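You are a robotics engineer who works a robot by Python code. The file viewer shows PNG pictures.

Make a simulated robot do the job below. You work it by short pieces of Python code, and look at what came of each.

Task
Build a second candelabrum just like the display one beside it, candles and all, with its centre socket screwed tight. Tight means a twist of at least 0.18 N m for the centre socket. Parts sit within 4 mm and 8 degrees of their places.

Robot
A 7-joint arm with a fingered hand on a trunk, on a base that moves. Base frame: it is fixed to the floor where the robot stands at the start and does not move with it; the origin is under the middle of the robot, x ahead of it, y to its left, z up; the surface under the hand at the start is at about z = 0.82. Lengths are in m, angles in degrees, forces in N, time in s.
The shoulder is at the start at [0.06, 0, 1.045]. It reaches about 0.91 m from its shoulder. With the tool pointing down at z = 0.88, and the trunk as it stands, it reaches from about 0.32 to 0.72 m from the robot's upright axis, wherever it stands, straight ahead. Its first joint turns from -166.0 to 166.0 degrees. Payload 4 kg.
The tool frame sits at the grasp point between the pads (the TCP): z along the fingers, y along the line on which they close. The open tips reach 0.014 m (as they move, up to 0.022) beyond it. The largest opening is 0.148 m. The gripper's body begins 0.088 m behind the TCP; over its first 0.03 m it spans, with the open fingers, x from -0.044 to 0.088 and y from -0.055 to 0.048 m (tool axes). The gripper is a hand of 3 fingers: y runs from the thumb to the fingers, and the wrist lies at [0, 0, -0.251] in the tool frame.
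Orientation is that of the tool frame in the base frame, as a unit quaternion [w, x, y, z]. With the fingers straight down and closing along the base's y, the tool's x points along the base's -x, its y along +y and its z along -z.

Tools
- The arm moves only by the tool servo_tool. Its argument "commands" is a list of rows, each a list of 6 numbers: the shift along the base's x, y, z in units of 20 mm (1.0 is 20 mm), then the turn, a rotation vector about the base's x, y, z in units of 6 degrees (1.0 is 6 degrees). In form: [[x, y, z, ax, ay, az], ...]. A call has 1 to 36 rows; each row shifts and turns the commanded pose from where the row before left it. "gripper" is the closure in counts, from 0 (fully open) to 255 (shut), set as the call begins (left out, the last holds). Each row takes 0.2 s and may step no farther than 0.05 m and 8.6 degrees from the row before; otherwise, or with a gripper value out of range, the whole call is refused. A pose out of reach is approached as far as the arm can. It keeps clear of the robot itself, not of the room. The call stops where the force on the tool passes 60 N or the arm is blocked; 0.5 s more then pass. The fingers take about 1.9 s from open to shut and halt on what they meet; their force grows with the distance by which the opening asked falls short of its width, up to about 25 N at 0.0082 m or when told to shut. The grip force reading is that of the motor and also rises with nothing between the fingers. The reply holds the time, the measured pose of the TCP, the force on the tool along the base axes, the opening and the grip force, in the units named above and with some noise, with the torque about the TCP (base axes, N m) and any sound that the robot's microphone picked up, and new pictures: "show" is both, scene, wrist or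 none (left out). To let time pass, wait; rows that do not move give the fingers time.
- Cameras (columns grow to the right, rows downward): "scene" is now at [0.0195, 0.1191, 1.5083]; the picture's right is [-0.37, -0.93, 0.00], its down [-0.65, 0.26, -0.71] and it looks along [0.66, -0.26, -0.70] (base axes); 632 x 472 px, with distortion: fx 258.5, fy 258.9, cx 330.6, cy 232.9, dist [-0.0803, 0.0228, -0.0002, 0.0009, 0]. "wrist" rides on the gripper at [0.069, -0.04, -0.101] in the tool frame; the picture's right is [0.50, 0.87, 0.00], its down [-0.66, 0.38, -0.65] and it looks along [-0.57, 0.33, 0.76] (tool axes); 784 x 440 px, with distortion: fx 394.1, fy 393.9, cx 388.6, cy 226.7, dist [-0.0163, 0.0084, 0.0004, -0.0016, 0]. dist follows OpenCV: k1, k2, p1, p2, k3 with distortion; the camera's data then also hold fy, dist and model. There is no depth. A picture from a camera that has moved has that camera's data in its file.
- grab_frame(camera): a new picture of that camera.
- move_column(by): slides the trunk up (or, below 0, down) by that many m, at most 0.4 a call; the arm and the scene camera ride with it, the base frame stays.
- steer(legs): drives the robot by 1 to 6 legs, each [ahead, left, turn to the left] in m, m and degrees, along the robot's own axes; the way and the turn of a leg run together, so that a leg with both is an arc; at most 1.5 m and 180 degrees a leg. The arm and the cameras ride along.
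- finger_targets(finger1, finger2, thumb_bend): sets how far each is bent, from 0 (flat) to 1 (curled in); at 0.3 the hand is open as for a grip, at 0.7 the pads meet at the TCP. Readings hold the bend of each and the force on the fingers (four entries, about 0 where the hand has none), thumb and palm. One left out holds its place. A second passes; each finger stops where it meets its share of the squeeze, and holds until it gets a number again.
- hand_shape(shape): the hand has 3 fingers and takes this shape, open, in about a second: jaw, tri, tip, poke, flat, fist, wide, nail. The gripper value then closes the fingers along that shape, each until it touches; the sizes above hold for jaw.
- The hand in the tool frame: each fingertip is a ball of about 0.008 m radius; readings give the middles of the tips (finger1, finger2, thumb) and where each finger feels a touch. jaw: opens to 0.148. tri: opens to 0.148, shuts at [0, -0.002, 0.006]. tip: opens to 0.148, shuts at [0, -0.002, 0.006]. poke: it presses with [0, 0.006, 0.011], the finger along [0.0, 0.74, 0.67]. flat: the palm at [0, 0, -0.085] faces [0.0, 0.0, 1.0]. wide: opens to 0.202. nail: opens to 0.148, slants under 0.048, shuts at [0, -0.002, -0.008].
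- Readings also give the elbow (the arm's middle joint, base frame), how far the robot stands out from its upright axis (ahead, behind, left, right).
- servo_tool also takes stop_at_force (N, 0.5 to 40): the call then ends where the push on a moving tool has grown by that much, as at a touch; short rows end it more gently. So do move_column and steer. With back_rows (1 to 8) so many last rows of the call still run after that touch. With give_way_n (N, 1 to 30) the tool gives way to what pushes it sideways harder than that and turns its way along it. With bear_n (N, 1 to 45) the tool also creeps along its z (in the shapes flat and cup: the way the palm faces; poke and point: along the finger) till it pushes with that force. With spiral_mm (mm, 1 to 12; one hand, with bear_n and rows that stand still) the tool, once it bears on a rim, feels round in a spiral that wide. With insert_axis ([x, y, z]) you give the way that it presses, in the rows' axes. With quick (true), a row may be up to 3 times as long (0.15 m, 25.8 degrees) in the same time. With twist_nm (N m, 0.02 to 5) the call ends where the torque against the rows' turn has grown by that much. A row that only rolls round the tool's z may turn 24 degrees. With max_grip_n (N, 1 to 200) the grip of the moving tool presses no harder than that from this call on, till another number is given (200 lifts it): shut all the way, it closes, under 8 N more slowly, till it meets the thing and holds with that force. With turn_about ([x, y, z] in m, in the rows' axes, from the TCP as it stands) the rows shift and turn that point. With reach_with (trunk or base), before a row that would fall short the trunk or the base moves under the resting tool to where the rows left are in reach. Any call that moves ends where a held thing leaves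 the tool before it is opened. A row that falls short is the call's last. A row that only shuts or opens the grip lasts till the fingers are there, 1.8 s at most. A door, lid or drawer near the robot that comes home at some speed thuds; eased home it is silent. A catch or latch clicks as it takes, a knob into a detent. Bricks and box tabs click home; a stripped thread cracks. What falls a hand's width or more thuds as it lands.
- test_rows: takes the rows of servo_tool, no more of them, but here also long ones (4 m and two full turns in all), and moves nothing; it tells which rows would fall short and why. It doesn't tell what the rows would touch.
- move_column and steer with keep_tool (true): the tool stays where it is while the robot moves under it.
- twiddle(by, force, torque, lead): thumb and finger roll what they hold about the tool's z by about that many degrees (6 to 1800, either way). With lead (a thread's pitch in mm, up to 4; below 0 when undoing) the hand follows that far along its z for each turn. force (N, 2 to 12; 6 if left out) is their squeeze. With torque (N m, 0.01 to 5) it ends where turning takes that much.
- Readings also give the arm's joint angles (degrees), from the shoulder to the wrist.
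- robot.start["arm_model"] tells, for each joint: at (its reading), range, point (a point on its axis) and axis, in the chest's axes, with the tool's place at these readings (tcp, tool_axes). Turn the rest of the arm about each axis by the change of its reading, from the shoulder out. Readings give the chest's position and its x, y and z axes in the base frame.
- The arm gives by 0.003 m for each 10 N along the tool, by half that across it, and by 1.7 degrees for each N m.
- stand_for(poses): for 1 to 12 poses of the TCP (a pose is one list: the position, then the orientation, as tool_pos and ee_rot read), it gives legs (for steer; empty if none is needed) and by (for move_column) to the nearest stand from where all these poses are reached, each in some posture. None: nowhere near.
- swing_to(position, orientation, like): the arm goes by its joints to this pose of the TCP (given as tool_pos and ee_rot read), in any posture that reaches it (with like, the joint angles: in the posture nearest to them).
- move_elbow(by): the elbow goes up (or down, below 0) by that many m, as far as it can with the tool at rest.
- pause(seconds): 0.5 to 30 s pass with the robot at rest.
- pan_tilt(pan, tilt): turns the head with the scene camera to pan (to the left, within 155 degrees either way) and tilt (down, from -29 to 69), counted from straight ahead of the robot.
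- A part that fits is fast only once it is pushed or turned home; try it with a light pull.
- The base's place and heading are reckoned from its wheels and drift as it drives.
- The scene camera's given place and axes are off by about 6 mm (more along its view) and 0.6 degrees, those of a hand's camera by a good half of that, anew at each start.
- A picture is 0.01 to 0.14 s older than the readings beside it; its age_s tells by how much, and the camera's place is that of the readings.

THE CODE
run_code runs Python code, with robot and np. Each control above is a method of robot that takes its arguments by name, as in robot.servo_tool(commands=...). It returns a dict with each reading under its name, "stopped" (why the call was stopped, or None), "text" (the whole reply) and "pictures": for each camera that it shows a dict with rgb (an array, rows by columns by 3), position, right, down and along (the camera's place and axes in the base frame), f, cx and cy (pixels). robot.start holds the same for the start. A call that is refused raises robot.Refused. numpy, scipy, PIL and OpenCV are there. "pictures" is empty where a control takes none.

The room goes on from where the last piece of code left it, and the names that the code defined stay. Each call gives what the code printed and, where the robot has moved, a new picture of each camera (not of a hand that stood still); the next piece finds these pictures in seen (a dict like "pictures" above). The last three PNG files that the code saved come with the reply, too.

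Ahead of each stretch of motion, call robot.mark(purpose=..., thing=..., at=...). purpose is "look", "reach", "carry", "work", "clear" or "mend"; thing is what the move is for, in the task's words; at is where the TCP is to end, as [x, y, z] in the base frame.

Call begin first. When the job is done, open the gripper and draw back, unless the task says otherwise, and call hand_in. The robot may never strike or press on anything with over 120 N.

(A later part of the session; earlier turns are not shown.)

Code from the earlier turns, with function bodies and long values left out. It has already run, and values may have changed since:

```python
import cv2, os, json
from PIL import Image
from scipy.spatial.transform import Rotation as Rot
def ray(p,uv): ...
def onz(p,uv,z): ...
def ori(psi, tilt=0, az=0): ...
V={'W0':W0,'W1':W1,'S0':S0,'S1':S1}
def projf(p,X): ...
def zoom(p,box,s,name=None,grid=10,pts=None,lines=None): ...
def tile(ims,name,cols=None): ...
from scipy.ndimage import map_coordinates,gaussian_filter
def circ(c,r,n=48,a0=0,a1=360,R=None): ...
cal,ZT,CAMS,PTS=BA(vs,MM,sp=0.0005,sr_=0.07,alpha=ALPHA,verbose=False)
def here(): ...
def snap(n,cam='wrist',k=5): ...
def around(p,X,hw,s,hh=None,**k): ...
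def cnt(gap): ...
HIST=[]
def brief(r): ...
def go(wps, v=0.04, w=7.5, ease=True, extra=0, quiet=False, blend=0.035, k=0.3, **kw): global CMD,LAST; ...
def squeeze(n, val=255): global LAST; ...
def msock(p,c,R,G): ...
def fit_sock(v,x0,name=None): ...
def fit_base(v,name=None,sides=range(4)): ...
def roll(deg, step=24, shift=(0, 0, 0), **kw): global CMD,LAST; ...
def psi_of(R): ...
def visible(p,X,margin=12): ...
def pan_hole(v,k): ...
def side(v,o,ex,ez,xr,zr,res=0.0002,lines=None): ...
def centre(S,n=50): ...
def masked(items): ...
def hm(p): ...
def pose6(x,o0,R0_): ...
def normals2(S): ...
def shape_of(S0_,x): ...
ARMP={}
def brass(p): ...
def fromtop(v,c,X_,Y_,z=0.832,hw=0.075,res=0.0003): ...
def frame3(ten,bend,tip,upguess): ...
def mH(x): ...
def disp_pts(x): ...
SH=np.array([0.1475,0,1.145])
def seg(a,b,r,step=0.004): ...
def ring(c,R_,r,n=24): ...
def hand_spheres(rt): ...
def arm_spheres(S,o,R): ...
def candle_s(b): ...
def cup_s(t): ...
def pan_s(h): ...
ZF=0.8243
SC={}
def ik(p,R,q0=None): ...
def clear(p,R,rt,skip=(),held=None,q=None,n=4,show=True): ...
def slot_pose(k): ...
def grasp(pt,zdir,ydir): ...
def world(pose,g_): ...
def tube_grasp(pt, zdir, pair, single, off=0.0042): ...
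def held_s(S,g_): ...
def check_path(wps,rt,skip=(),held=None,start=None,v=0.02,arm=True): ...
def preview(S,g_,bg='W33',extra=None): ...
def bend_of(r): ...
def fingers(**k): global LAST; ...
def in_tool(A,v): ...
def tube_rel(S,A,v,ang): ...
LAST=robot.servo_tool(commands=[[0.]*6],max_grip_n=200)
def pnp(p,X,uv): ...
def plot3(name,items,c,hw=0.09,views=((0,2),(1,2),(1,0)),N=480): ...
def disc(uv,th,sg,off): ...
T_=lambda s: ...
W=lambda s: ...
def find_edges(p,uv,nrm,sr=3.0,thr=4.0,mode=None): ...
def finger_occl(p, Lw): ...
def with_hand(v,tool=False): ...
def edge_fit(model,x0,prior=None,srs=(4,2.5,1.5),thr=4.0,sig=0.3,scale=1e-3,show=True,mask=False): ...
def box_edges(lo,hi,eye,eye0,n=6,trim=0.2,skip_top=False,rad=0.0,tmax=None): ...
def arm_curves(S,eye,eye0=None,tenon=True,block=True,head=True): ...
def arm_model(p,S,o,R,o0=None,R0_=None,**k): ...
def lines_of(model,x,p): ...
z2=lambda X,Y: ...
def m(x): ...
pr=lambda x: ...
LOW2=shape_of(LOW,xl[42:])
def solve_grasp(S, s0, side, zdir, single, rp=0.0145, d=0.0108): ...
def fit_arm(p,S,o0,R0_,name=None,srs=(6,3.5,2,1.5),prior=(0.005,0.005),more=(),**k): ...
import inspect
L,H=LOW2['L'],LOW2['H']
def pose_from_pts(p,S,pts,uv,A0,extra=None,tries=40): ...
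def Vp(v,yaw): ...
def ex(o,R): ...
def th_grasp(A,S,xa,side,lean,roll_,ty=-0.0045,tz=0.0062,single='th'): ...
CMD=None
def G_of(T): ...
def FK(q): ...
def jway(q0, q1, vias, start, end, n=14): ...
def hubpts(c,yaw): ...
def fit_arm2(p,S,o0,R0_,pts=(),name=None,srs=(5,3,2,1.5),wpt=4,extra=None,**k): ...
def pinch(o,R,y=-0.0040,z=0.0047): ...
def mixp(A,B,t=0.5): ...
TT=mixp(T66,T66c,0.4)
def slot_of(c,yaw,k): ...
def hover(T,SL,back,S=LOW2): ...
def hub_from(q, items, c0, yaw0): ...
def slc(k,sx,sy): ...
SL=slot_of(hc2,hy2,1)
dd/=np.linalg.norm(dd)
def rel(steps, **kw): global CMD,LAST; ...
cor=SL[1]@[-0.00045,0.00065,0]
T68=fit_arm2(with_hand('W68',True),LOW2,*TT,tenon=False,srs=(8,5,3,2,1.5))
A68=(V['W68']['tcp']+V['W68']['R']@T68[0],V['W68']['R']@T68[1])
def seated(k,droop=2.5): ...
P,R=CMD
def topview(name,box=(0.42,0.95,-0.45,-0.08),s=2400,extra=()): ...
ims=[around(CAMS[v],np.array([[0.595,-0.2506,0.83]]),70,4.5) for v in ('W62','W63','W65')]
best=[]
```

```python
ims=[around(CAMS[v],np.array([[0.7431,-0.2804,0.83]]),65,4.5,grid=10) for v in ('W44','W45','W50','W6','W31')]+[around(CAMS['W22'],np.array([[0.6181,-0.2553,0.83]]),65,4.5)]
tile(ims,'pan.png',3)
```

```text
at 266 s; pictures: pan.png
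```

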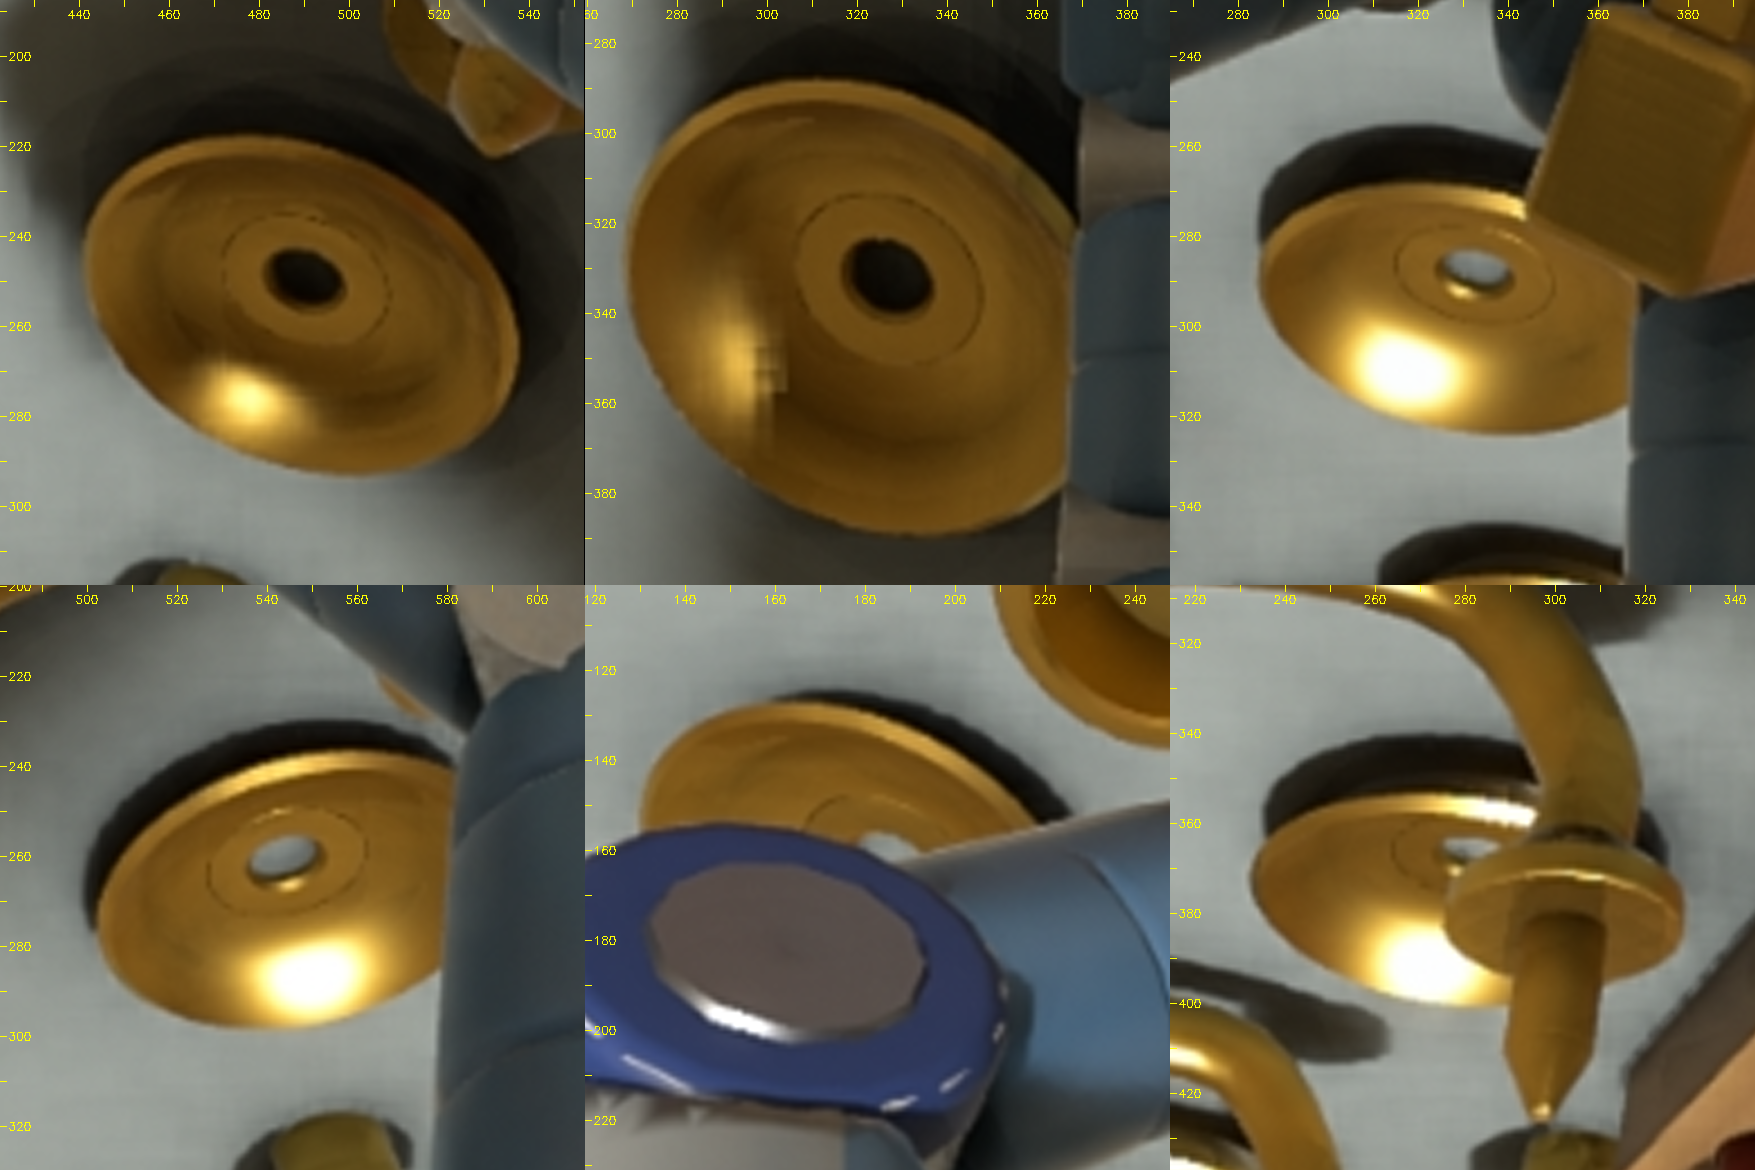

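```python
def pan_model(p,c,P_,R=None,hole=True):
    # c: centre of the flat top round the hole; P_=(rim r, rim top over c, band height, disc r, hole r)
    R=np.eye(3) if R is None else R;e=R.T@(p['position']-c);a=np.degrees(np.arctan2(e[1],e[0]));r,h,b,rd,rh=P_;z=R[:,2]
    W=lambda l:c+l@R.T
    out=[(p,W(circ([0,0,h],r,30,a+100,a+260)),W(circ([0,0,h],r*.8,30,a+100,a+260))),(p,W(circ([0,0,h-b],r,24,a-75,a+75)),W(circ([0,0,h-b],r*.8,24,a-75,a+75)))]
    if hole: out+=[(p,W(circ([0,0,0],rh,8,a-60,a+60)),W(circ([0,0,0],rh*1.5,8,a-60,a+60)))]
    return out
def ridge(p,L_,sr=2.0):
    uv=projf(p,L_);t=np.gradient(uv,axis=0);t/=np.linalg.norm(t,axis=1)[:,None];n=np.c_[t[:,1],-t[:,0]];ts=np.arange(-sr,sr+.01,.25);g=p['rgb'].astype(float).sum(2)
    f=lambda d:map_coordinates(g,[(uv[:,None,1]+(ts[None]+d)*n[:,None,1]),(uv[:,None,0]+(ts[None]+d)*n[:,None,0])],order=3,mode='nearest')
    s=f(-1.5)+f(1.5)-2*f(0);return uv+ts[s.argmax(1)][:,None]*n,s.max(1)>8,n
for v,uvd in (('W44',[(471,246),(487,234.5),(509,252),(495,264.5)]),('W45',None),('W50',None)):
    q=with_hand(v);c0=np.array([0.7431,-0.2804,0.8262])
    x=np.array([0,0,0.0262,0.006,0.0025,0.0098,0.0043])
    m=lambda x:pan_model(q,c0+[x[0],x[1],0],x[2:],hole=False)
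    x=edge_fit(m,x,prior=lambda x:(x-[0,0,0.0262,0.006,0.0025,0.0098,0.0043])/np.array([.005,.005,.002,.0002,.001,.001,.001]),srs=(6,3,2),show=False,thr=6)
    cd=c0+[x[0],x[1],0];best=None
    for dz in np.arange(-0.004,0.0041,0.00025):
        for rd in (0.0092,0.0095,0.0098,0.0101):
            # slide the disc along the axis
            L_=circ(cd+[0,0,dz],rd,60);uv=projf(q,L_);g=q['rgb'].astype(float).sum(2);cu=uv.mean(0);o=(uv-cu)/np.linalg.norm(uv-cu,axis=1)[:,None]
            f=lambda d:map_coordinates(g,[(uv+d*o)[:,1],(uv+d*o)[:,0]],order=1);s=np.median(f(1.5)+f(-1.5)-2*f(0))
            if best is None or s>best[0]: best=(s,dz,rd)
    print(v,(x*1e3).round(2),'disc',best,'rim top over disc %.2f'%((x[3]-best[1])*1e3))
```

```text
W44 [ 1.82  0.33 26.74  6.    0.73  9.8   4.3 ] disc (np.float64(17.147441347047163), np.float64(0.0007500000000000041), 0.0101) rim top over disc 5.25
W45 [ 1.44  0.88 26.87  6.    0.34  9.8   4.3 ] disc (np.float64(25.41643044571026), np.float64(-0.000499999999999997), 0.0101) rim top over disc 6.50
W50 [ 1.9   2.99 26.28  6.01  2.01  9.8   4.3 ] disc (np.float64(23.302861778541313), np.float64(-0.0009999999999999974), 0.0101) rim top over disc 7.01
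at 266 s; pictures: none, as the robot has not moved
```

```python
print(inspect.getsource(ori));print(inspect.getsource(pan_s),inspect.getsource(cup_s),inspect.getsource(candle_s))
pan3=np.array([0.7447,-0.2797]);az3=np.degrees(np.arctan2(pan3[1],pan3[0]-SH[0]));print(az3)
for tilt in (0,0.7,1.4,2.1):
    R=ori(0,tilt,az3);P=np.r_[pan3,ZF+0.0085]-0.006*R[:,2];q_,e=ik(P,R,[25,70,0,40,0,70,-100]);print(tilt,R[:,2].round(3),np.linalg.norm(P-0.251*R[:,2]-SH).round(4),q_.round(0),round(e,2))
pinL=ARMP['low4'][0]+ARMP['low4'][1]@[L,0,H];print('left plate',pinL)
for psi in range(-280,60,20):
    R=ori(psi,1.0,az3);P=np.r_[pan3,ZF+0.0085]-0.006*R[:,2];print(psi,end='');res=clear(P,R,0.041,skip=('pan3',),show=False);print(' ',[(a,b,round(d*1e3,1)) for d,a,b in res if b!='floor'][:3])
```

```text
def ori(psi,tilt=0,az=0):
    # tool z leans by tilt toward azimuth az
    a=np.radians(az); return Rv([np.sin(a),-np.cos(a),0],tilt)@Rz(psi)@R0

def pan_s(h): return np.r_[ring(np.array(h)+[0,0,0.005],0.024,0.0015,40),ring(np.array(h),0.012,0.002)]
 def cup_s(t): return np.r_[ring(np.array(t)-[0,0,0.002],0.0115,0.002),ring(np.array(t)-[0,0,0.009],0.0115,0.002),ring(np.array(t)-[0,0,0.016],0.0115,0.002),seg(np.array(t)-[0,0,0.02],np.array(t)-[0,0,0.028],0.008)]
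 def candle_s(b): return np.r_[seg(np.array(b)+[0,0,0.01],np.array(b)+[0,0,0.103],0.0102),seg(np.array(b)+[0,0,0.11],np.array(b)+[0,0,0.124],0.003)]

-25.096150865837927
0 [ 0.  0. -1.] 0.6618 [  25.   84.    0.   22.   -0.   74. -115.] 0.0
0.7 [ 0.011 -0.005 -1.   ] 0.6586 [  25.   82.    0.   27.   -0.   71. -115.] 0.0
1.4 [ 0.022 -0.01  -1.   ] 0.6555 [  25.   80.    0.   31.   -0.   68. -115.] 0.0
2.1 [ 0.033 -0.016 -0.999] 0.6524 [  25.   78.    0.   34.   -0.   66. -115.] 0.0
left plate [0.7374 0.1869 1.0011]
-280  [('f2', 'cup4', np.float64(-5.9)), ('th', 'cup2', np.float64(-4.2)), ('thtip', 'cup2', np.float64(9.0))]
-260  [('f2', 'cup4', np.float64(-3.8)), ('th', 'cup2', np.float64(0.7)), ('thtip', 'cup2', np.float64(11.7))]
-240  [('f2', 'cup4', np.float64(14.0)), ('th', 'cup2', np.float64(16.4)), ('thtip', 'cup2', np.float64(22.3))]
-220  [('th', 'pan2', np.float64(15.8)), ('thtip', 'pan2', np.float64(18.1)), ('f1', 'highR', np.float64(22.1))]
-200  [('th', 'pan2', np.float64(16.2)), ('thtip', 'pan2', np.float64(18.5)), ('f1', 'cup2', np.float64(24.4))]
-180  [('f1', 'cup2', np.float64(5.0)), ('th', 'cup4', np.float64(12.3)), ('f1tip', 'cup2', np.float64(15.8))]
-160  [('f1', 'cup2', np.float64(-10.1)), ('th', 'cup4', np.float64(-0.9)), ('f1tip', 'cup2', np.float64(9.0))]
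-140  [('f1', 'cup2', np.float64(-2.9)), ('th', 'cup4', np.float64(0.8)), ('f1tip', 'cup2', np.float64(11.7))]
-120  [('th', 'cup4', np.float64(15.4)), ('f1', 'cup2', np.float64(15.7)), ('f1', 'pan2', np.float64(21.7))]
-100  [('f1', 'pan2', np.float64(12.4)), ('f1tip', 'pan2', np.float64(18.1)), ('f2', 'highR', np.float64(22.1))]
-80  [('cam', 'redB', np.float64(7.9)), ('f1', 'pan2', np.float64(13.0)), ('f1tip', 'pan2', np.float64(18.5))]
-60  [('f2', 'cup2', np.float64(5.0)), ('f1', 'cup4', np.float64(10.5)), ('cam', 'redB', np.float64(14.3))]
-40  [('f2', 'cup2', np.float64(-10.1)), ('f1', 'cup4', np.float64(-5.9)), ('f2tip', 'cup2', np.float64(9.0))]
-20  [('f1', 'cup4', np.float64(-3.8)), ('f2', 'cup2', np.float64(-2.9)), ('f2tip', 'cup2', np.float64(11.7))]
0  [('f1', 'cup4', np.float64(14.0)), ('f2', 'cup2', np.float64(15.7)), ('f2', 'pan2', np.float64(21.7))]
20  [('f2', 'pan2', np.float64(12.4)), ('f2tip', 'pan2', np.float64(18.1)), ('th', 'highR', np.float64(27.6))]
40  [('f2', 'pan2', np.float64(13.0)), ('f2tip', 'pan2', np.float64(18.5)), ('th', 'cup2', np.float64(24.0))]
at 266 s; pictures: none, as the robot has not moved
```

```python
P,R=CMD;back=P-0.035*R[:,2]+[0,0.002,-0.003]
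robot.mark(purpose='clear',thing='low arm',at=[float(x) for x in back])
r=fingers(finger1=0.69,finger2=0.68,thumb_bend=0.61)
r=go([(back,R)],v=0.02,stop_at_force=None) if False else go([(back,R)],v=0.015)
snap('W69')
A69=fit_arm2(with_hand('W69'),LOW2,*ARMP['low4'],tenon=False,name='f69.png');print(A69,'plate',A69[0]+A69[1]@[L,0,H])
print('arm in slot frame',(SL[1].T@(A69[0]-SL[0])*1e3).round(1),np.degrees(Rot.from_matrix(SL[1].T@A69[1]).as_rotvec()).round(1))
```

```text
t 267.6 stop None F [-1.3, -1.4, -0.9] T [0.0, -0.02, -0.02] gap 0.0174 grip 1.8 ff [2.5, 0.3, 0.1, 0.1] q [-23, 52, 7, 115, 45, -75, 138] ch 1.1448
   >> mean force: [-1.2, 0.11, -1.23]
   >> touch: [[0.0111, -0.001, 0.0079], -, -]
   tips r [12.  12.3 24.6] z [0.0066, 0.0072, 0.0062] [0.67, 0.67, 0.61]
t 268.9 stop None F [-0.5, 1.2, -0.4] T [0.01, 0.0, 0.0] gap 0.0171 grip 0.0 ff [0.0, 0.0, 0.1, 0.0] q [-26, 51, 9, 119, 48, -79, 140] ch 1.1448
   at [0.6916 0.1485 0.9751] err mm [-0.1 -0.3  0. ] deg [-0.01  0.08  0.14]
  arm fit: shift mm [0.05 0.02 0.28] turn [ 1.22 -0.27  1.25] med px 0.34 pts []
(array([0.7259, 0.0864, 0.9773]), array([[ 0.0925, -0.9957, -0.0004],
       [ 0.9955,  0.0925,  0.0221],
       [-0.0219, -0.0024,  0.9998]])) plate [0.7352 0.1866 1.0035]
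arm in slot frame [1.  0.4 0.6] [-0.1  1.3  0.9]
at 269 s; pictures: scene, wrist, f69.png
```

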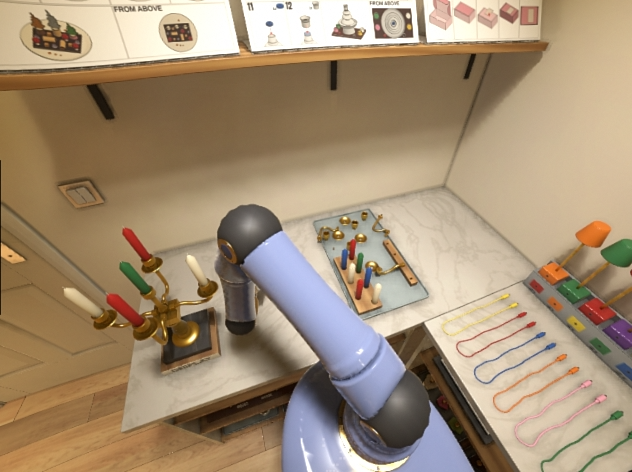

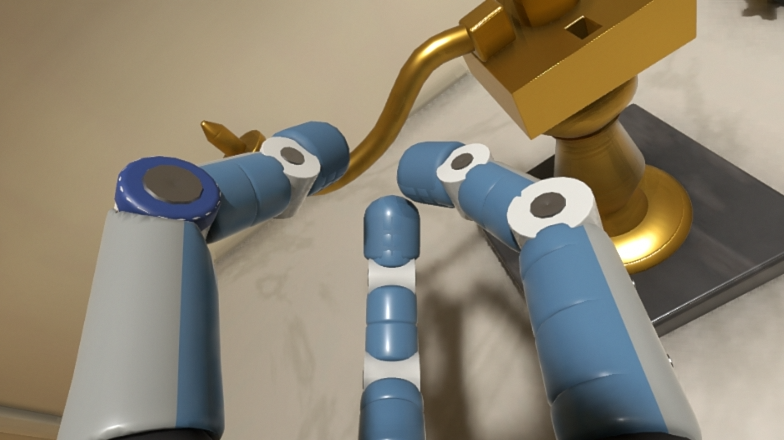

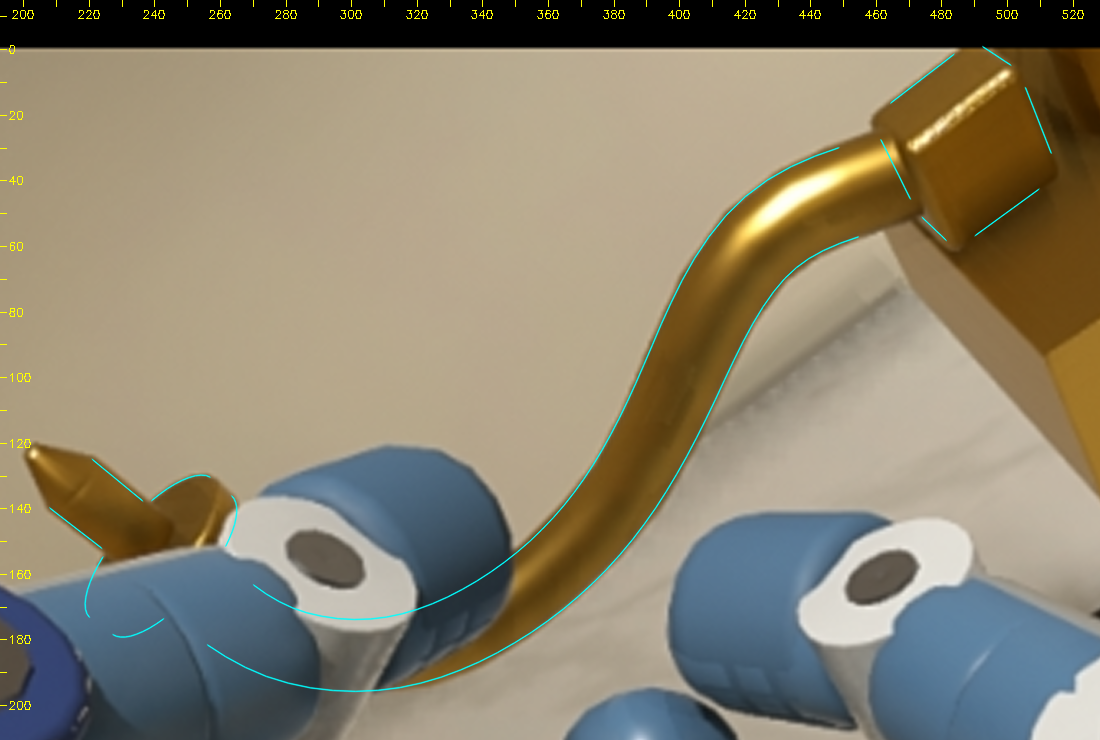

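```python
ARMP['low4']=A69;SC['low4']=arm_spheres(LOW2,*A69)
SC['pan4']=pan_s([0.587,-0.258,0.827]);SC['pan3']=pan_s([*pan3,0.827])
Rp=ori(-218,0.3,az3);Pp=np.r_[pan3,ZF+0.0085]-0.006*Rp[:,2];pre=Pp+[0,0,0.045]
q0=np.array(LAST['joint angles'],float);q1,e=ik(pre,Rp,[25,70,0,40,0,70,100]);print(q0,q1)
wj,cs=jway(q0,q1,[(0.15,[0.645,0.125,1.0]),(0.4,[0.625,-0.04,1.04]),(0.72,[0.70,-0.245,1.0])],CMD,(pre,Rp))
for (P,R),t in zip(wj,np.linspace(0,1,15)[1:]): print(P,R[:,2].round(2),cs(t).round(0))
check_path(wj,0.041)
```

```text
[-26.   51.4   9.8 119.8  48.8 -79.8 140. ] [ 25.0895  77.2745  -0.0406  27.8382   0.0459  74.5762 102.8865]
[0.6704 0.146  0.9884] [ 0.94 -0.17 -0.3 ] [-25.  42.   9. 128.  45. -69. 137.]
[0.6467 0.1283 0.9997] [ 0.9  -0.11 -0.42] [-22.  32.   9. 135.  42. -58. 135.]
[0.6309 0.091  1.0122] [ 0.85 -0.1  -0.51] [-16.  24.   8. 140.  39. -47. 132.]
[0.623  0.0424 1.0248] [ 0.8  -0.12 -0.59] [ -8.  17.   7. 142.  35. -36. 129.]
[ 0.6219 -0.0092  1.0358] [ 0.75 -0.14 -0.65] [  0.  12.   6. 140.  32. -24. 127.]
[ 0.6283 -0.0593  1.0426] [ 0.69 -0.14 -0.71] [  9.  11.   4. 136.  28. -12. 124.]
[ 0.6421 -0.1075  1.0429] [ 0.63 -0.13 -0.77] [ 16.  14.   4. 127.  24.  -1. 121.]
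[ 0.6602 -0.1558  1.0367] [ 0.55 -0.1  -0.83] [ 21.  19.   3. 117.  21.  11. 119.]
[ 0.6795 -0.2024  1.0229] [ 0.47 -0.07 -0.88] [ 26.  27.   2. 104.  17.  22. 116.]
[ 0.6984 -0.2422  1.0022] [ 0.38 -0.03 -0.92] [ 28.  36.   1.  90.  14.  33. 113.]
[ 0.7166 -0.2697  0.9767] [ 0.29 -0.   -0.96] [ 29.  46.   1.  75.  10.  44. 111.]
[ 0.7326 -0.2839  0.9475] [ 0.2   0.01 -0.98] [ 28.  56.   1.  60.   7.  54. 108.]
[ 0.7433 -0.2862  0.916 ] [ 0.1   0.01 -0.99] [ 27.  67.   0.  44.   3.  65. 106.]
[ 0.7447 -0.2797  0.8838] [ 0. -0. -1.] [ 25.  77.  -0.  28.   0.  75. 103.]
   path rows 33 max reach 0.658 f1tip/hub 12.9@0 f1/hub 16.3@0 thtip/low4 23.6@0 th/low4 26.8@0 f2tip/redB 27.9@23 f2/redB 28.4@23 q6 max 74 q7 102..143
at 269 s; pictures: none, as the robot has not moved
```

```python
robot.mark(purpose='reach',thing='drip pan',at=[float(x) for x in Pp])
r=go(wj,v=0.04,w=7.5,gripper=cnt(0.066))
snap('W70')
PANP=np.array([0.0267,0.0062,0.0015,0.0101,0.0043])
def fit_pan(v,c0,name=None,tool=False,free=False,R0_=None,sz=0.0003,srs=(8,4,2),more=()):
    ps=[with_hand(u,tool) for u in (v,*more)];R0_=np.eye(3) if R0_ is None else R0_
    m=lambda x:[it for p in ps for it in pan_model(p,c0+x[:3],PANP,Rot.from_rotvec(R0_@np.r_[x[3:]*20,0]).as_matrix()@R0_)]
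    x=edge_fit(m,np.zeros(5),prior=lambda x:x/np.array([.01,.01,sz]+[0.01 if free else 1e-4]*2),srs=srs,show=False,thr=6,sig=0.4)
    c=c0+x[:3];R=Rot.from_rotvec(R0_@np.r_[x[3:]*20,0]).as_matrix()@R0_;print('   pan',c,'shift',(x[:3]*1e3).round(1),'tilt',np.degrees(x[3:]*20).round(1),'med %.2f'%edge_fit.med)
    if name: around(ps[0],c[None],130,3,lines=lines_of(m,x,ps[0])+[projf(ps[0],c+circ([0,0,0],0.0101)@R.T)],name=name)
    return c,R
c3,_=fit_pan('W70',np.r_[pan3,0.8263],'p70.png')
```

```text
t 273.0 stop None F [-0.1, 0.1, -0.3] T [-0.03, 0.0, -0.01] gap 0.0657 grip 0.1 ff [0.1, 0.1, 0.1, 0.1] q [25, 77, 2, 26, -2, 75, 103] ch 1.145
   at [ 0.7437 -0.2804  0.8842] err mm [-1.  -0.7  0.4] deg [ 0.17  0.01 -0.14]
   pan [ 0.7412 -0.2794  0.826 ] shift [-3.5  0.3 -0.3] tilt [-0.  -0.1] med 0.26
at 273 s; pictures: scene, wrist, p70.png
```

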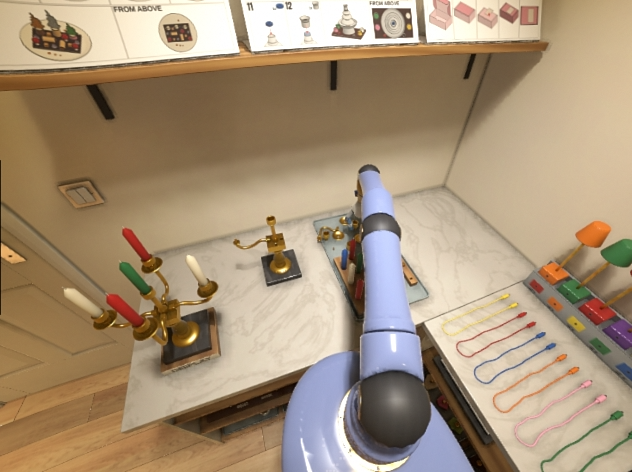

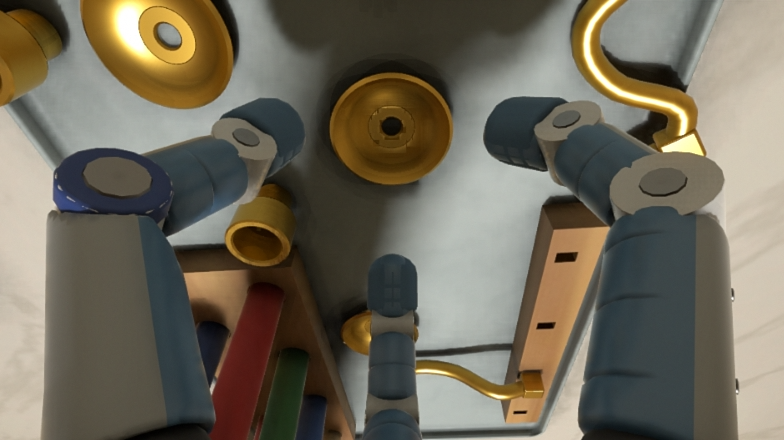

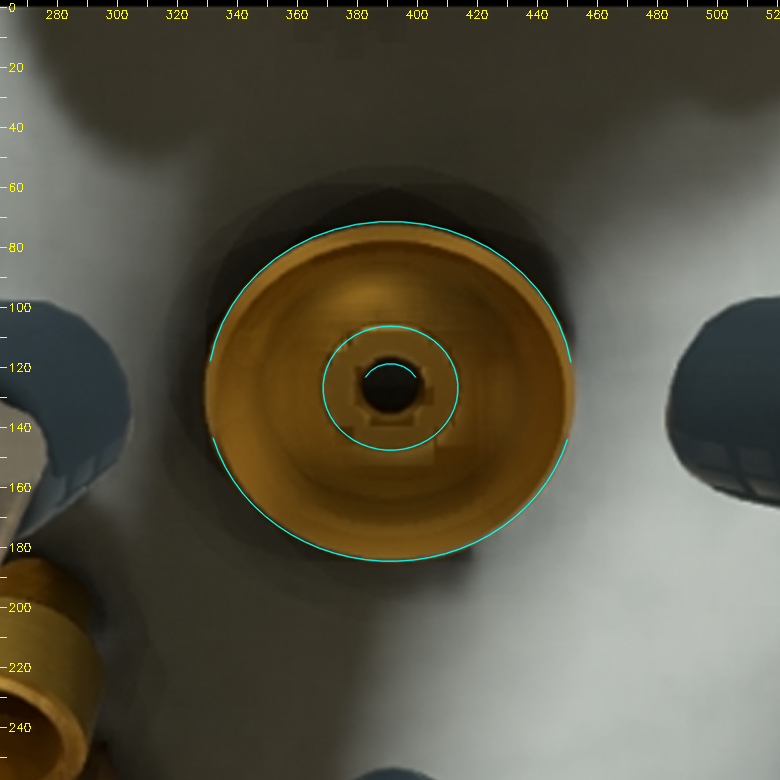

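```python
Pp=np.array([0.7432,-0.2796,0.8365])
r=go([(Pp+[0,0,0.012],Rp),(Pp,Rp)],v=0.02,stop_at_force=2,blend=0.003)
snap('W71')
```

```text
t 275.6 stop stopped in row 4: the force on the tool changed by as much as was asked; the commanded pose now lies on the row's line, as far along as the tool got F [0.1, 0.0, 2.1] T [0.0, 0.03, 0.0] gap 0.0661 grip 0.1 ff [0.8, 0.4, 0.0, 0.0] q [25, 82, 2, 24, -2, 72, 103] ch 1.145
   >> touch: [[0.0352, 0.0225, 0.0149], [-0.0357, 0.0206, 0.0147], -]
   >> stopped in row 4: the force on the tool changed by as much as was asked; the commanded pose now lies on the row's line, as far along as the tool got
   at [ 0.7439 -0.2806  0.8381] err mm [ 0.7 -1.   1.6] deg [ 0.06  0.12 -0.23]
at 276 s; pictures: scene, wrist
```

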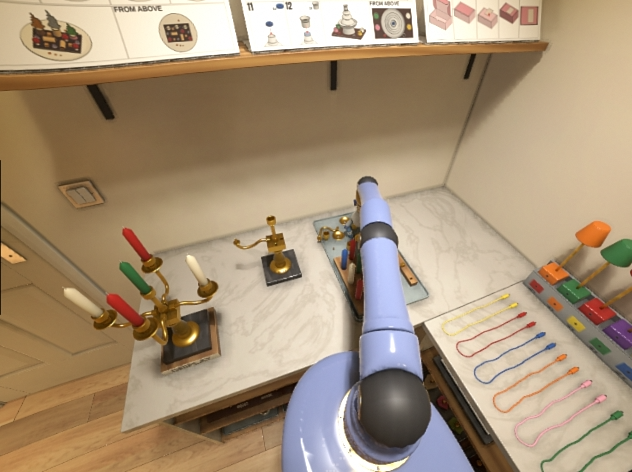

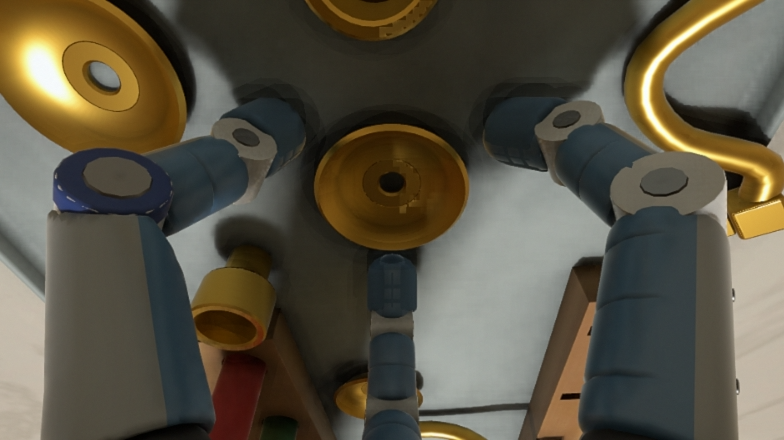

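```python
r=squeeze(7);print(r.get('touch'))
ok=min(r['finger forces'][i] for i in (0,1,4))>2
if ok:
    robot.mark(purpose='carry',thing='drip pan',at=[0.7352,0.1866,1.018])
    r=go([(CMD[0]+[-0.002,0.001,0.03],Rp)],v=0.01);print(r.get('touch'))
snap('W72')
tp=np.array(LAST['fingertips']);print(tp)
Tpan=fit_pan('W72',np.array([0,0,0.0125]),'p72.png',tool=True,free=True,R0_=np.diag([1.,-1,-1]),sz=0.003)
```

```text
t 277.1 stop None F [0.0, -0.4, 1.8] T [-0.02, 0.01, -0.01] gap 0.0453 grip 6.8 ff [6.3, 6.6, 5.9, 0.0] q [25, 82, 2, 24, -2, 72, 103] ch 1.145
   >> mean force: [-0.03, -0.13, 1.11]
   >> touch: [[0.0236, 0.0142, 0.0053], [-0.0236, 0.0147, 0.0056], [0.0001, -0.0215, 0.004]]
   tips [[0.0283, 0.0162, 0.0051], [-0.0279, 0.0175, 0.0062], [0.0004, -0.0279, 0.0059]]
[[0.0236, 0.0142, 0.0053], [-0.0236, 0.0147, 0.0056], [0.0001, -0.0215, 0.004]]
t 278.5 stop None F [-0.2, -0.3, 0.0] T [0.01, -0.02, 0.03] gap 0.0456 grip 6.9 ff [6.4, 5.8, 5.8, 0.0] q [25, 77, 2, 31, -2, 71, 103] ch 1.145
   >> touch: [[0.0232, 0.0138, 0.0042], [-0.0228, 0.0155, 0.0048], [0.0003, -0.022, 0.0045]]
   at [ 0.7413 -0.278   0.8697] err mm [-0.1  0.9  1.6] deg [ 0.11 -0.01  0.2 ]
[[0.0232, 0.0138, 0.0042], [-0.0228, 0.0155, 0.0048], [0.0003, -0.022, 0.0045]]
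[[ 0.0283  0.0162  0.0051]
 [-0.0279  0.0175  0.0062]
 [-0.0005 -0.0268  0.0064]]
   pan [-0.0006  0.0036  0.0117] shift [-0.6  3.6 -0.8] tilt [ 1.2 -1.3] med 0.17
at 278 s; pictures: scene, wrist, p72.png
```

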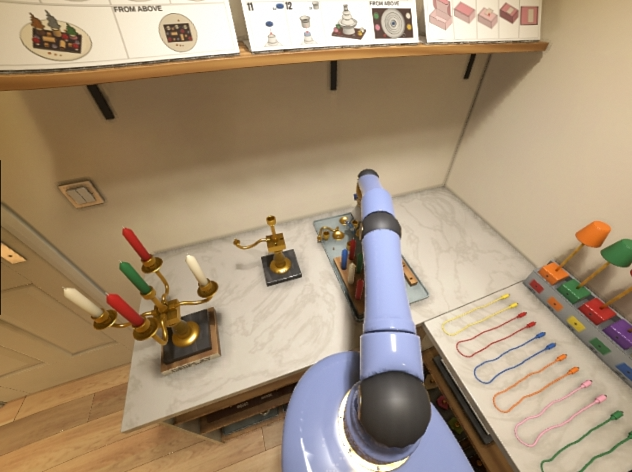

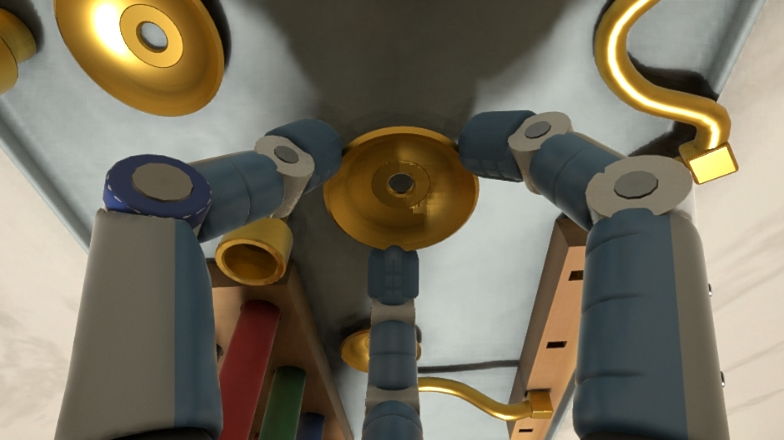

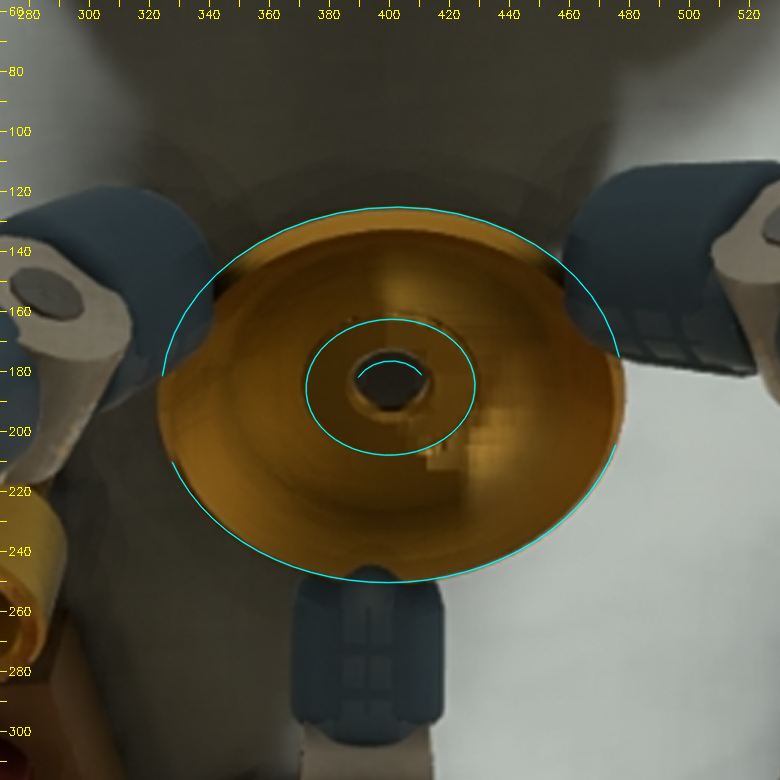

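```python
del SC['pan3']
cp=np.array([0,0.0032,0.0138]);hp=np.c_[ring([0,0.0032,0.006],0.025,0.002,30)[:,:3],np.full(30,0.002)];hp=np.r_[hp,[[0,0.003,0.006,0.008]]]
plate=A69[0]+A69[1]@[L,0,H];Rq=ori(-210,0,0);Ps=plate-Rq@cp
wps=[(np.array([0.738,-0.265,0.99]),Rp),(np.array([0.70,-0.05,1.115]),ori(-214,0,0)),(np.array([0.715,0.13,1.12]),Rq),(Ps+[0,0,0.066],Rq)]
check_path(wps,0.031,held=hp)
r=go(wps,v=0.04,w=7.5,blend=0.06)
snap('W73')
A73=fit_arm2(with_hand('W73'),LOW2,*A69,tenon=False,name='f73.png');print(A73[0]+A73[1]@[L,0,H],plate)
```

```text
path rows 31 max reach 0.653 thtip/socket 27.1@21 f1tip/socket 28.3@24 held/socket 29.1@23 th/socket 32.2@21 f1/socket 32.7@24 held/cup4 38.0@0 q6 max 87 q7 103..137
t 282.2 stop None F [0.6, -0.5, 0.8] T [0.0, 0.02, -0.02] gap 0.0453 grip 6.8 ff [6.1, 6.1, 4.5, 0.0] q [-15, 54, 5, 38, -4, 87, 139] ch 1.1453
   >> touch: [[0.0228, 0.0154, 0.0037], [-0.0224, 0.0157, 0.0047], [0.0004, -0.0214, 0.0035]]
   at [0.737  0.1885 1.0846] err mm [ 0.2 -0.8  1.3] deg [-0.2   0.1  -0.09]
  arm fit: shift mm [0.7  0.45 1.03] turn [ 0.15 -1.01 -1.01] med px 0.22 pts []
[0.7372 0.1868 1.005 ] [0.7352 0.1866 1.0035]
at 282 s; pictures: scene, wrist, f73.png
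```

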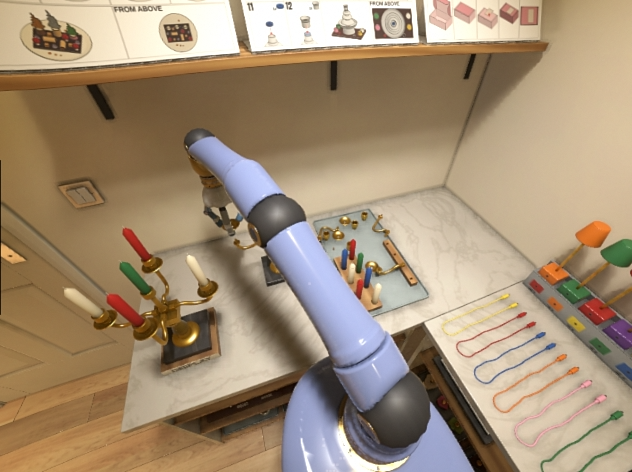

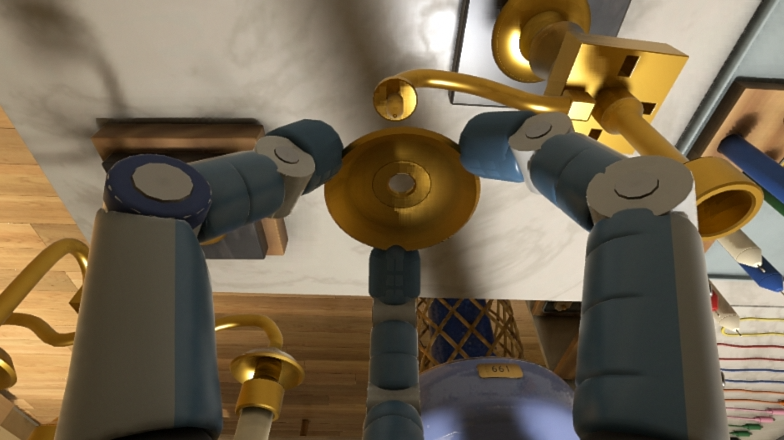

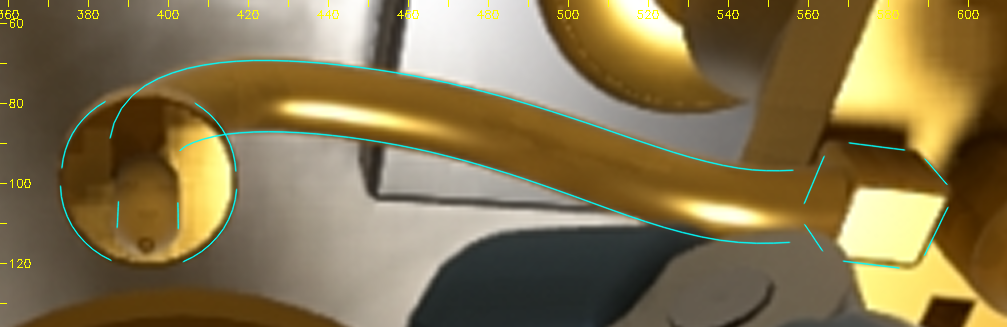

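```python
def tri2(obs):
    A_=np.zeros((3,3));b=np.zeros(3)
    for v,uv in obs:
        o,d=ray(CAMS[v],uv);d=d/np.linalg.norm(d);M=np.eye(3)-np.outer(d,d);A_+=M;b+=M@o
    X=np.linalg.solve(A_,b);print('   tri',X,[(projf(CAMS[v],X)[0]-uv).round(1) for v,uv in obs]);return X
tipL=tri2([('W73',(394.5,115.5)),('W69',(201.8,121.8))])
print(onz(CAMS['W73'],(394.5,115.5),1.0200))
Tp=fit_pan('W73',np.array([0,0.003,0.0117]),None,tool=True,free=True,R0_=np.diag([1.,-1,-1]),sz=0.001,srs=(3,2))
```

```text
   tri [0.7365 0.1873 1.0196] [array([-0.1,  0. ]), array([ 0.1, -0.1])]
[0.7367 0.1872 1.02  ]
   pan [0.0017 0.0025 0.01  ] shift [ 1.7 -0.5 -1.7] tilt [-0.   1.3] med 0.13
at 282 s; pictures: none, as the robot has not moved
```

```python
Ps=np.r_[(tipL-Rq@[0.0003,0.003,0])[:2],1.0135]
r=go([(Ps+[0,0,0.027],Rq)],v=0.025)
r=go([(Ps,Rq)],v=0.004,stop_at_force=2,ease=False)
snap('W74')
```

```text
t 283.6 stop stopped in row 3: the held thing left the tool; the commanded pose is now the measured one F [-0.7, 0.4, 0.6] T [-0.04, -0.01, 0.01] gap 0.0249 grip 0.0 ff [0.0, 0.0, 0.0, 0.1] q [-15, 54, 5, 45, -4, 80, 139] ch 1.1452
   >> heard: thud
   >> stopped in row 3: the held thing left the tool; the commanded pose is now the measured one
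   at [0.7381 0.1892 1.0421] err mm [ 0.4 -0.8  1.6] deg [-0.02 -0.   -0.07]
t 285.3 stop stopped in row 6: the force on the tool changed by as much as was asked; the commanded pose now lies on the row's line, as far along as the tool got F [1.4, 1.2, 2.7] T [0.02, 0.02, -0.03] gap 0.0002 grip 5.0 ff [0.1, 0.0, 0.1, 0.1] q [-15, 55, 5, 46, -4, 78, 139] ch 1.1452
   >> stopped in row 6: the force on the tool changed by as much as was asked; the commanded pose now lies on the row's line, as far along as the tool got
   at [0.7382 0.1894 1.0285] err mm [ 0.5 -0.6 15. ] deg [ 0.04 -0.05 -0.13]
at 285 s; pictures: scene, wrist
```

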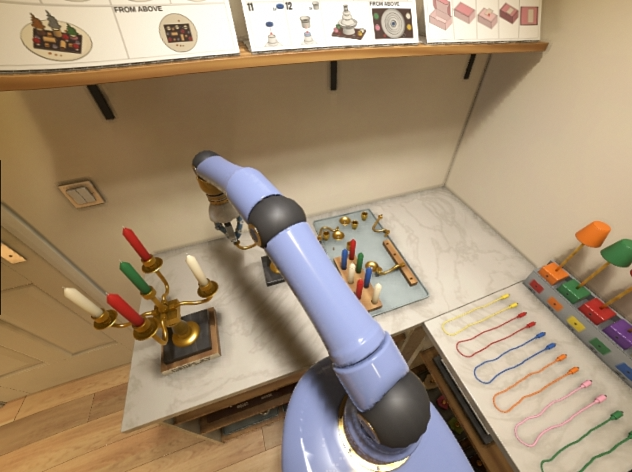

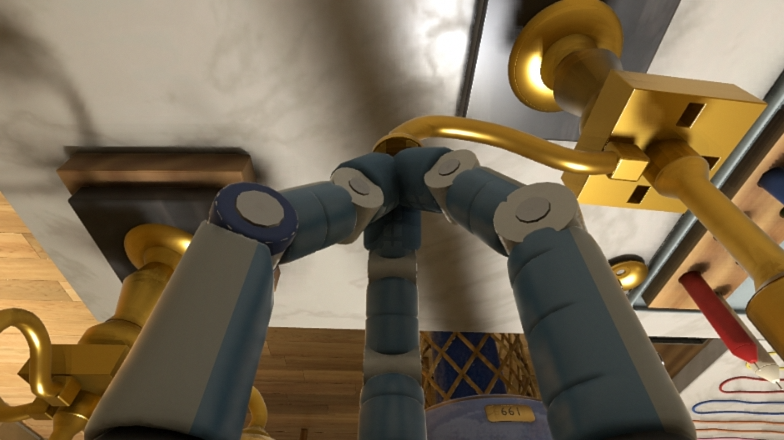

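```python
q=CAMS['W74'];print(onz(q,(628,273),0.825))
snap('S74','scene')
tile([zoom(q,(560,220,720,340),5,grid=10),zoom(V['S74'],(200,190,400,340),4,grid=10)],'z74.png')
```

```text
[ 0.4812 -0.0853  0.825 ]
at 285 s; pictures: z74.png
```

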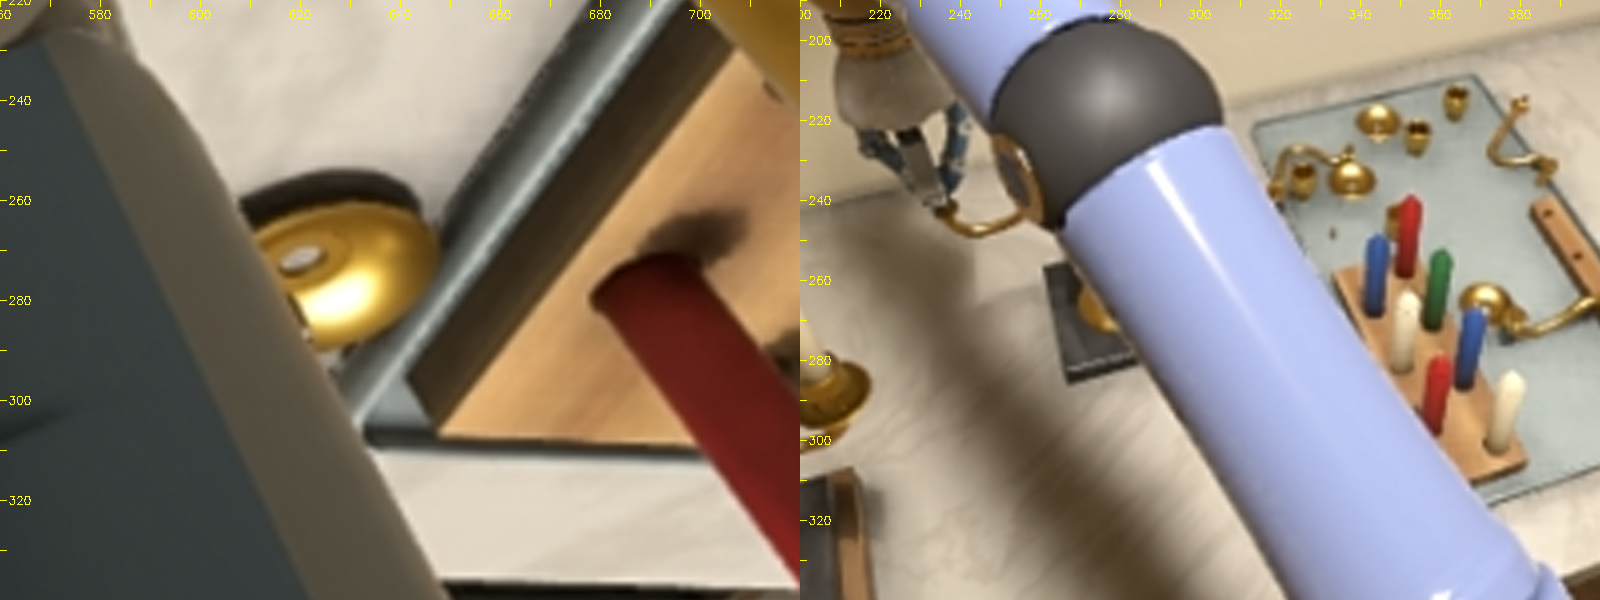

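```python
class Halt(Exception): pass
def must(r,allow=()):
    if r['stopped'] and not any(a in r['stopped'] for a in allow): raise Halt(r['stopped'])
    return r
c3,_=fit_pan('W74',np.array([0.482,-0.081,0.8240]),'p74.png',srs=(6,3,2))
Rp=ori(-183);Pp=np.array([c3[0],c3[1]+0.005,0.8345]);SC['pan3']=pan_s([c3[0],c3[1],0.8235])
clear(Pp,Rp,0.041,n=8)
P,R=here()
wps=[(P+[-0.01,0,0.035],R),(np.array([0.62,0.12,1.06]),ori(-200)),(np.array([0.50,-0.04,0.99]),Rp),(Pp+[0,0.008,0.06],Rp)]
check_path(wps,0.041)
```

```text
pan [ 0.482 -0.081  0.824] shift [0. 0. 0.] tilt [0. 0.] med 0.00
   reach 0.348  f1/rim -3.0 f2/rim -2.7 f1tip/floor -1.0 f2tip/floor -1.0 thtip/floor -1.0 f1tip/rim 0.9 f2tip/rim 1.1 f1/floor 3.2
   path rows 24 max reach 0.634 f1/socket 21.1@4 f1/white2 29.2@23 f1tip/low4 31.3@0 thtip/low4 33.7@2 f1/redA 34.5@23 f1/low4 36.5@0 q6 max 79 q7 81..138
at 285 s; pictures: p74.png
```

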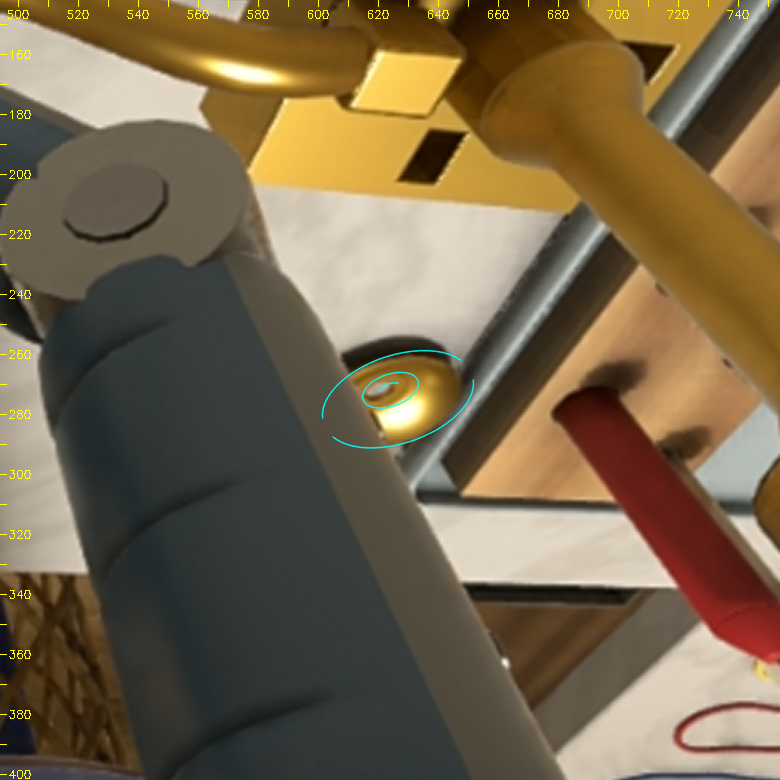

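```python
robot.mark(purpose='mend',thing='drip pan',at=[float(x) for x in Pp])
CMD=None
r=must(go(wps,v=0.04,w=7.5,blend=0.05,gripper=cnt(0.064),max_grip_n=2.5))
snap('W75')
c3,_=fit_pan('W75',np.array([0.482,-0.078,0.8240]),'p75.png',srs=(10,6,3,2))
```

```text
t 288.4 stop None F [-0.6, -0.4, 0.5] T [-0.02, -0.01, -0.01] gap 0.0631 grip 0.0 ff [0.1, 0.0, 0.1, 0.1] q [14, 27, 3, 130, -4, 22, 86] ch 1.1455
   at [ 0.4823 -0.0668  0.8924] err mm [ 0.3  1.2 -2.1] deg [-0.14  0.36 -0.18]
   pan [ 0.4787 -0.0793  0.8227] shift [-3.3 -1.3 -1.3] tilt [ 0.1 -0.2] med 0.34
at 288 s; pictures: scene, wrist, p75.png
```

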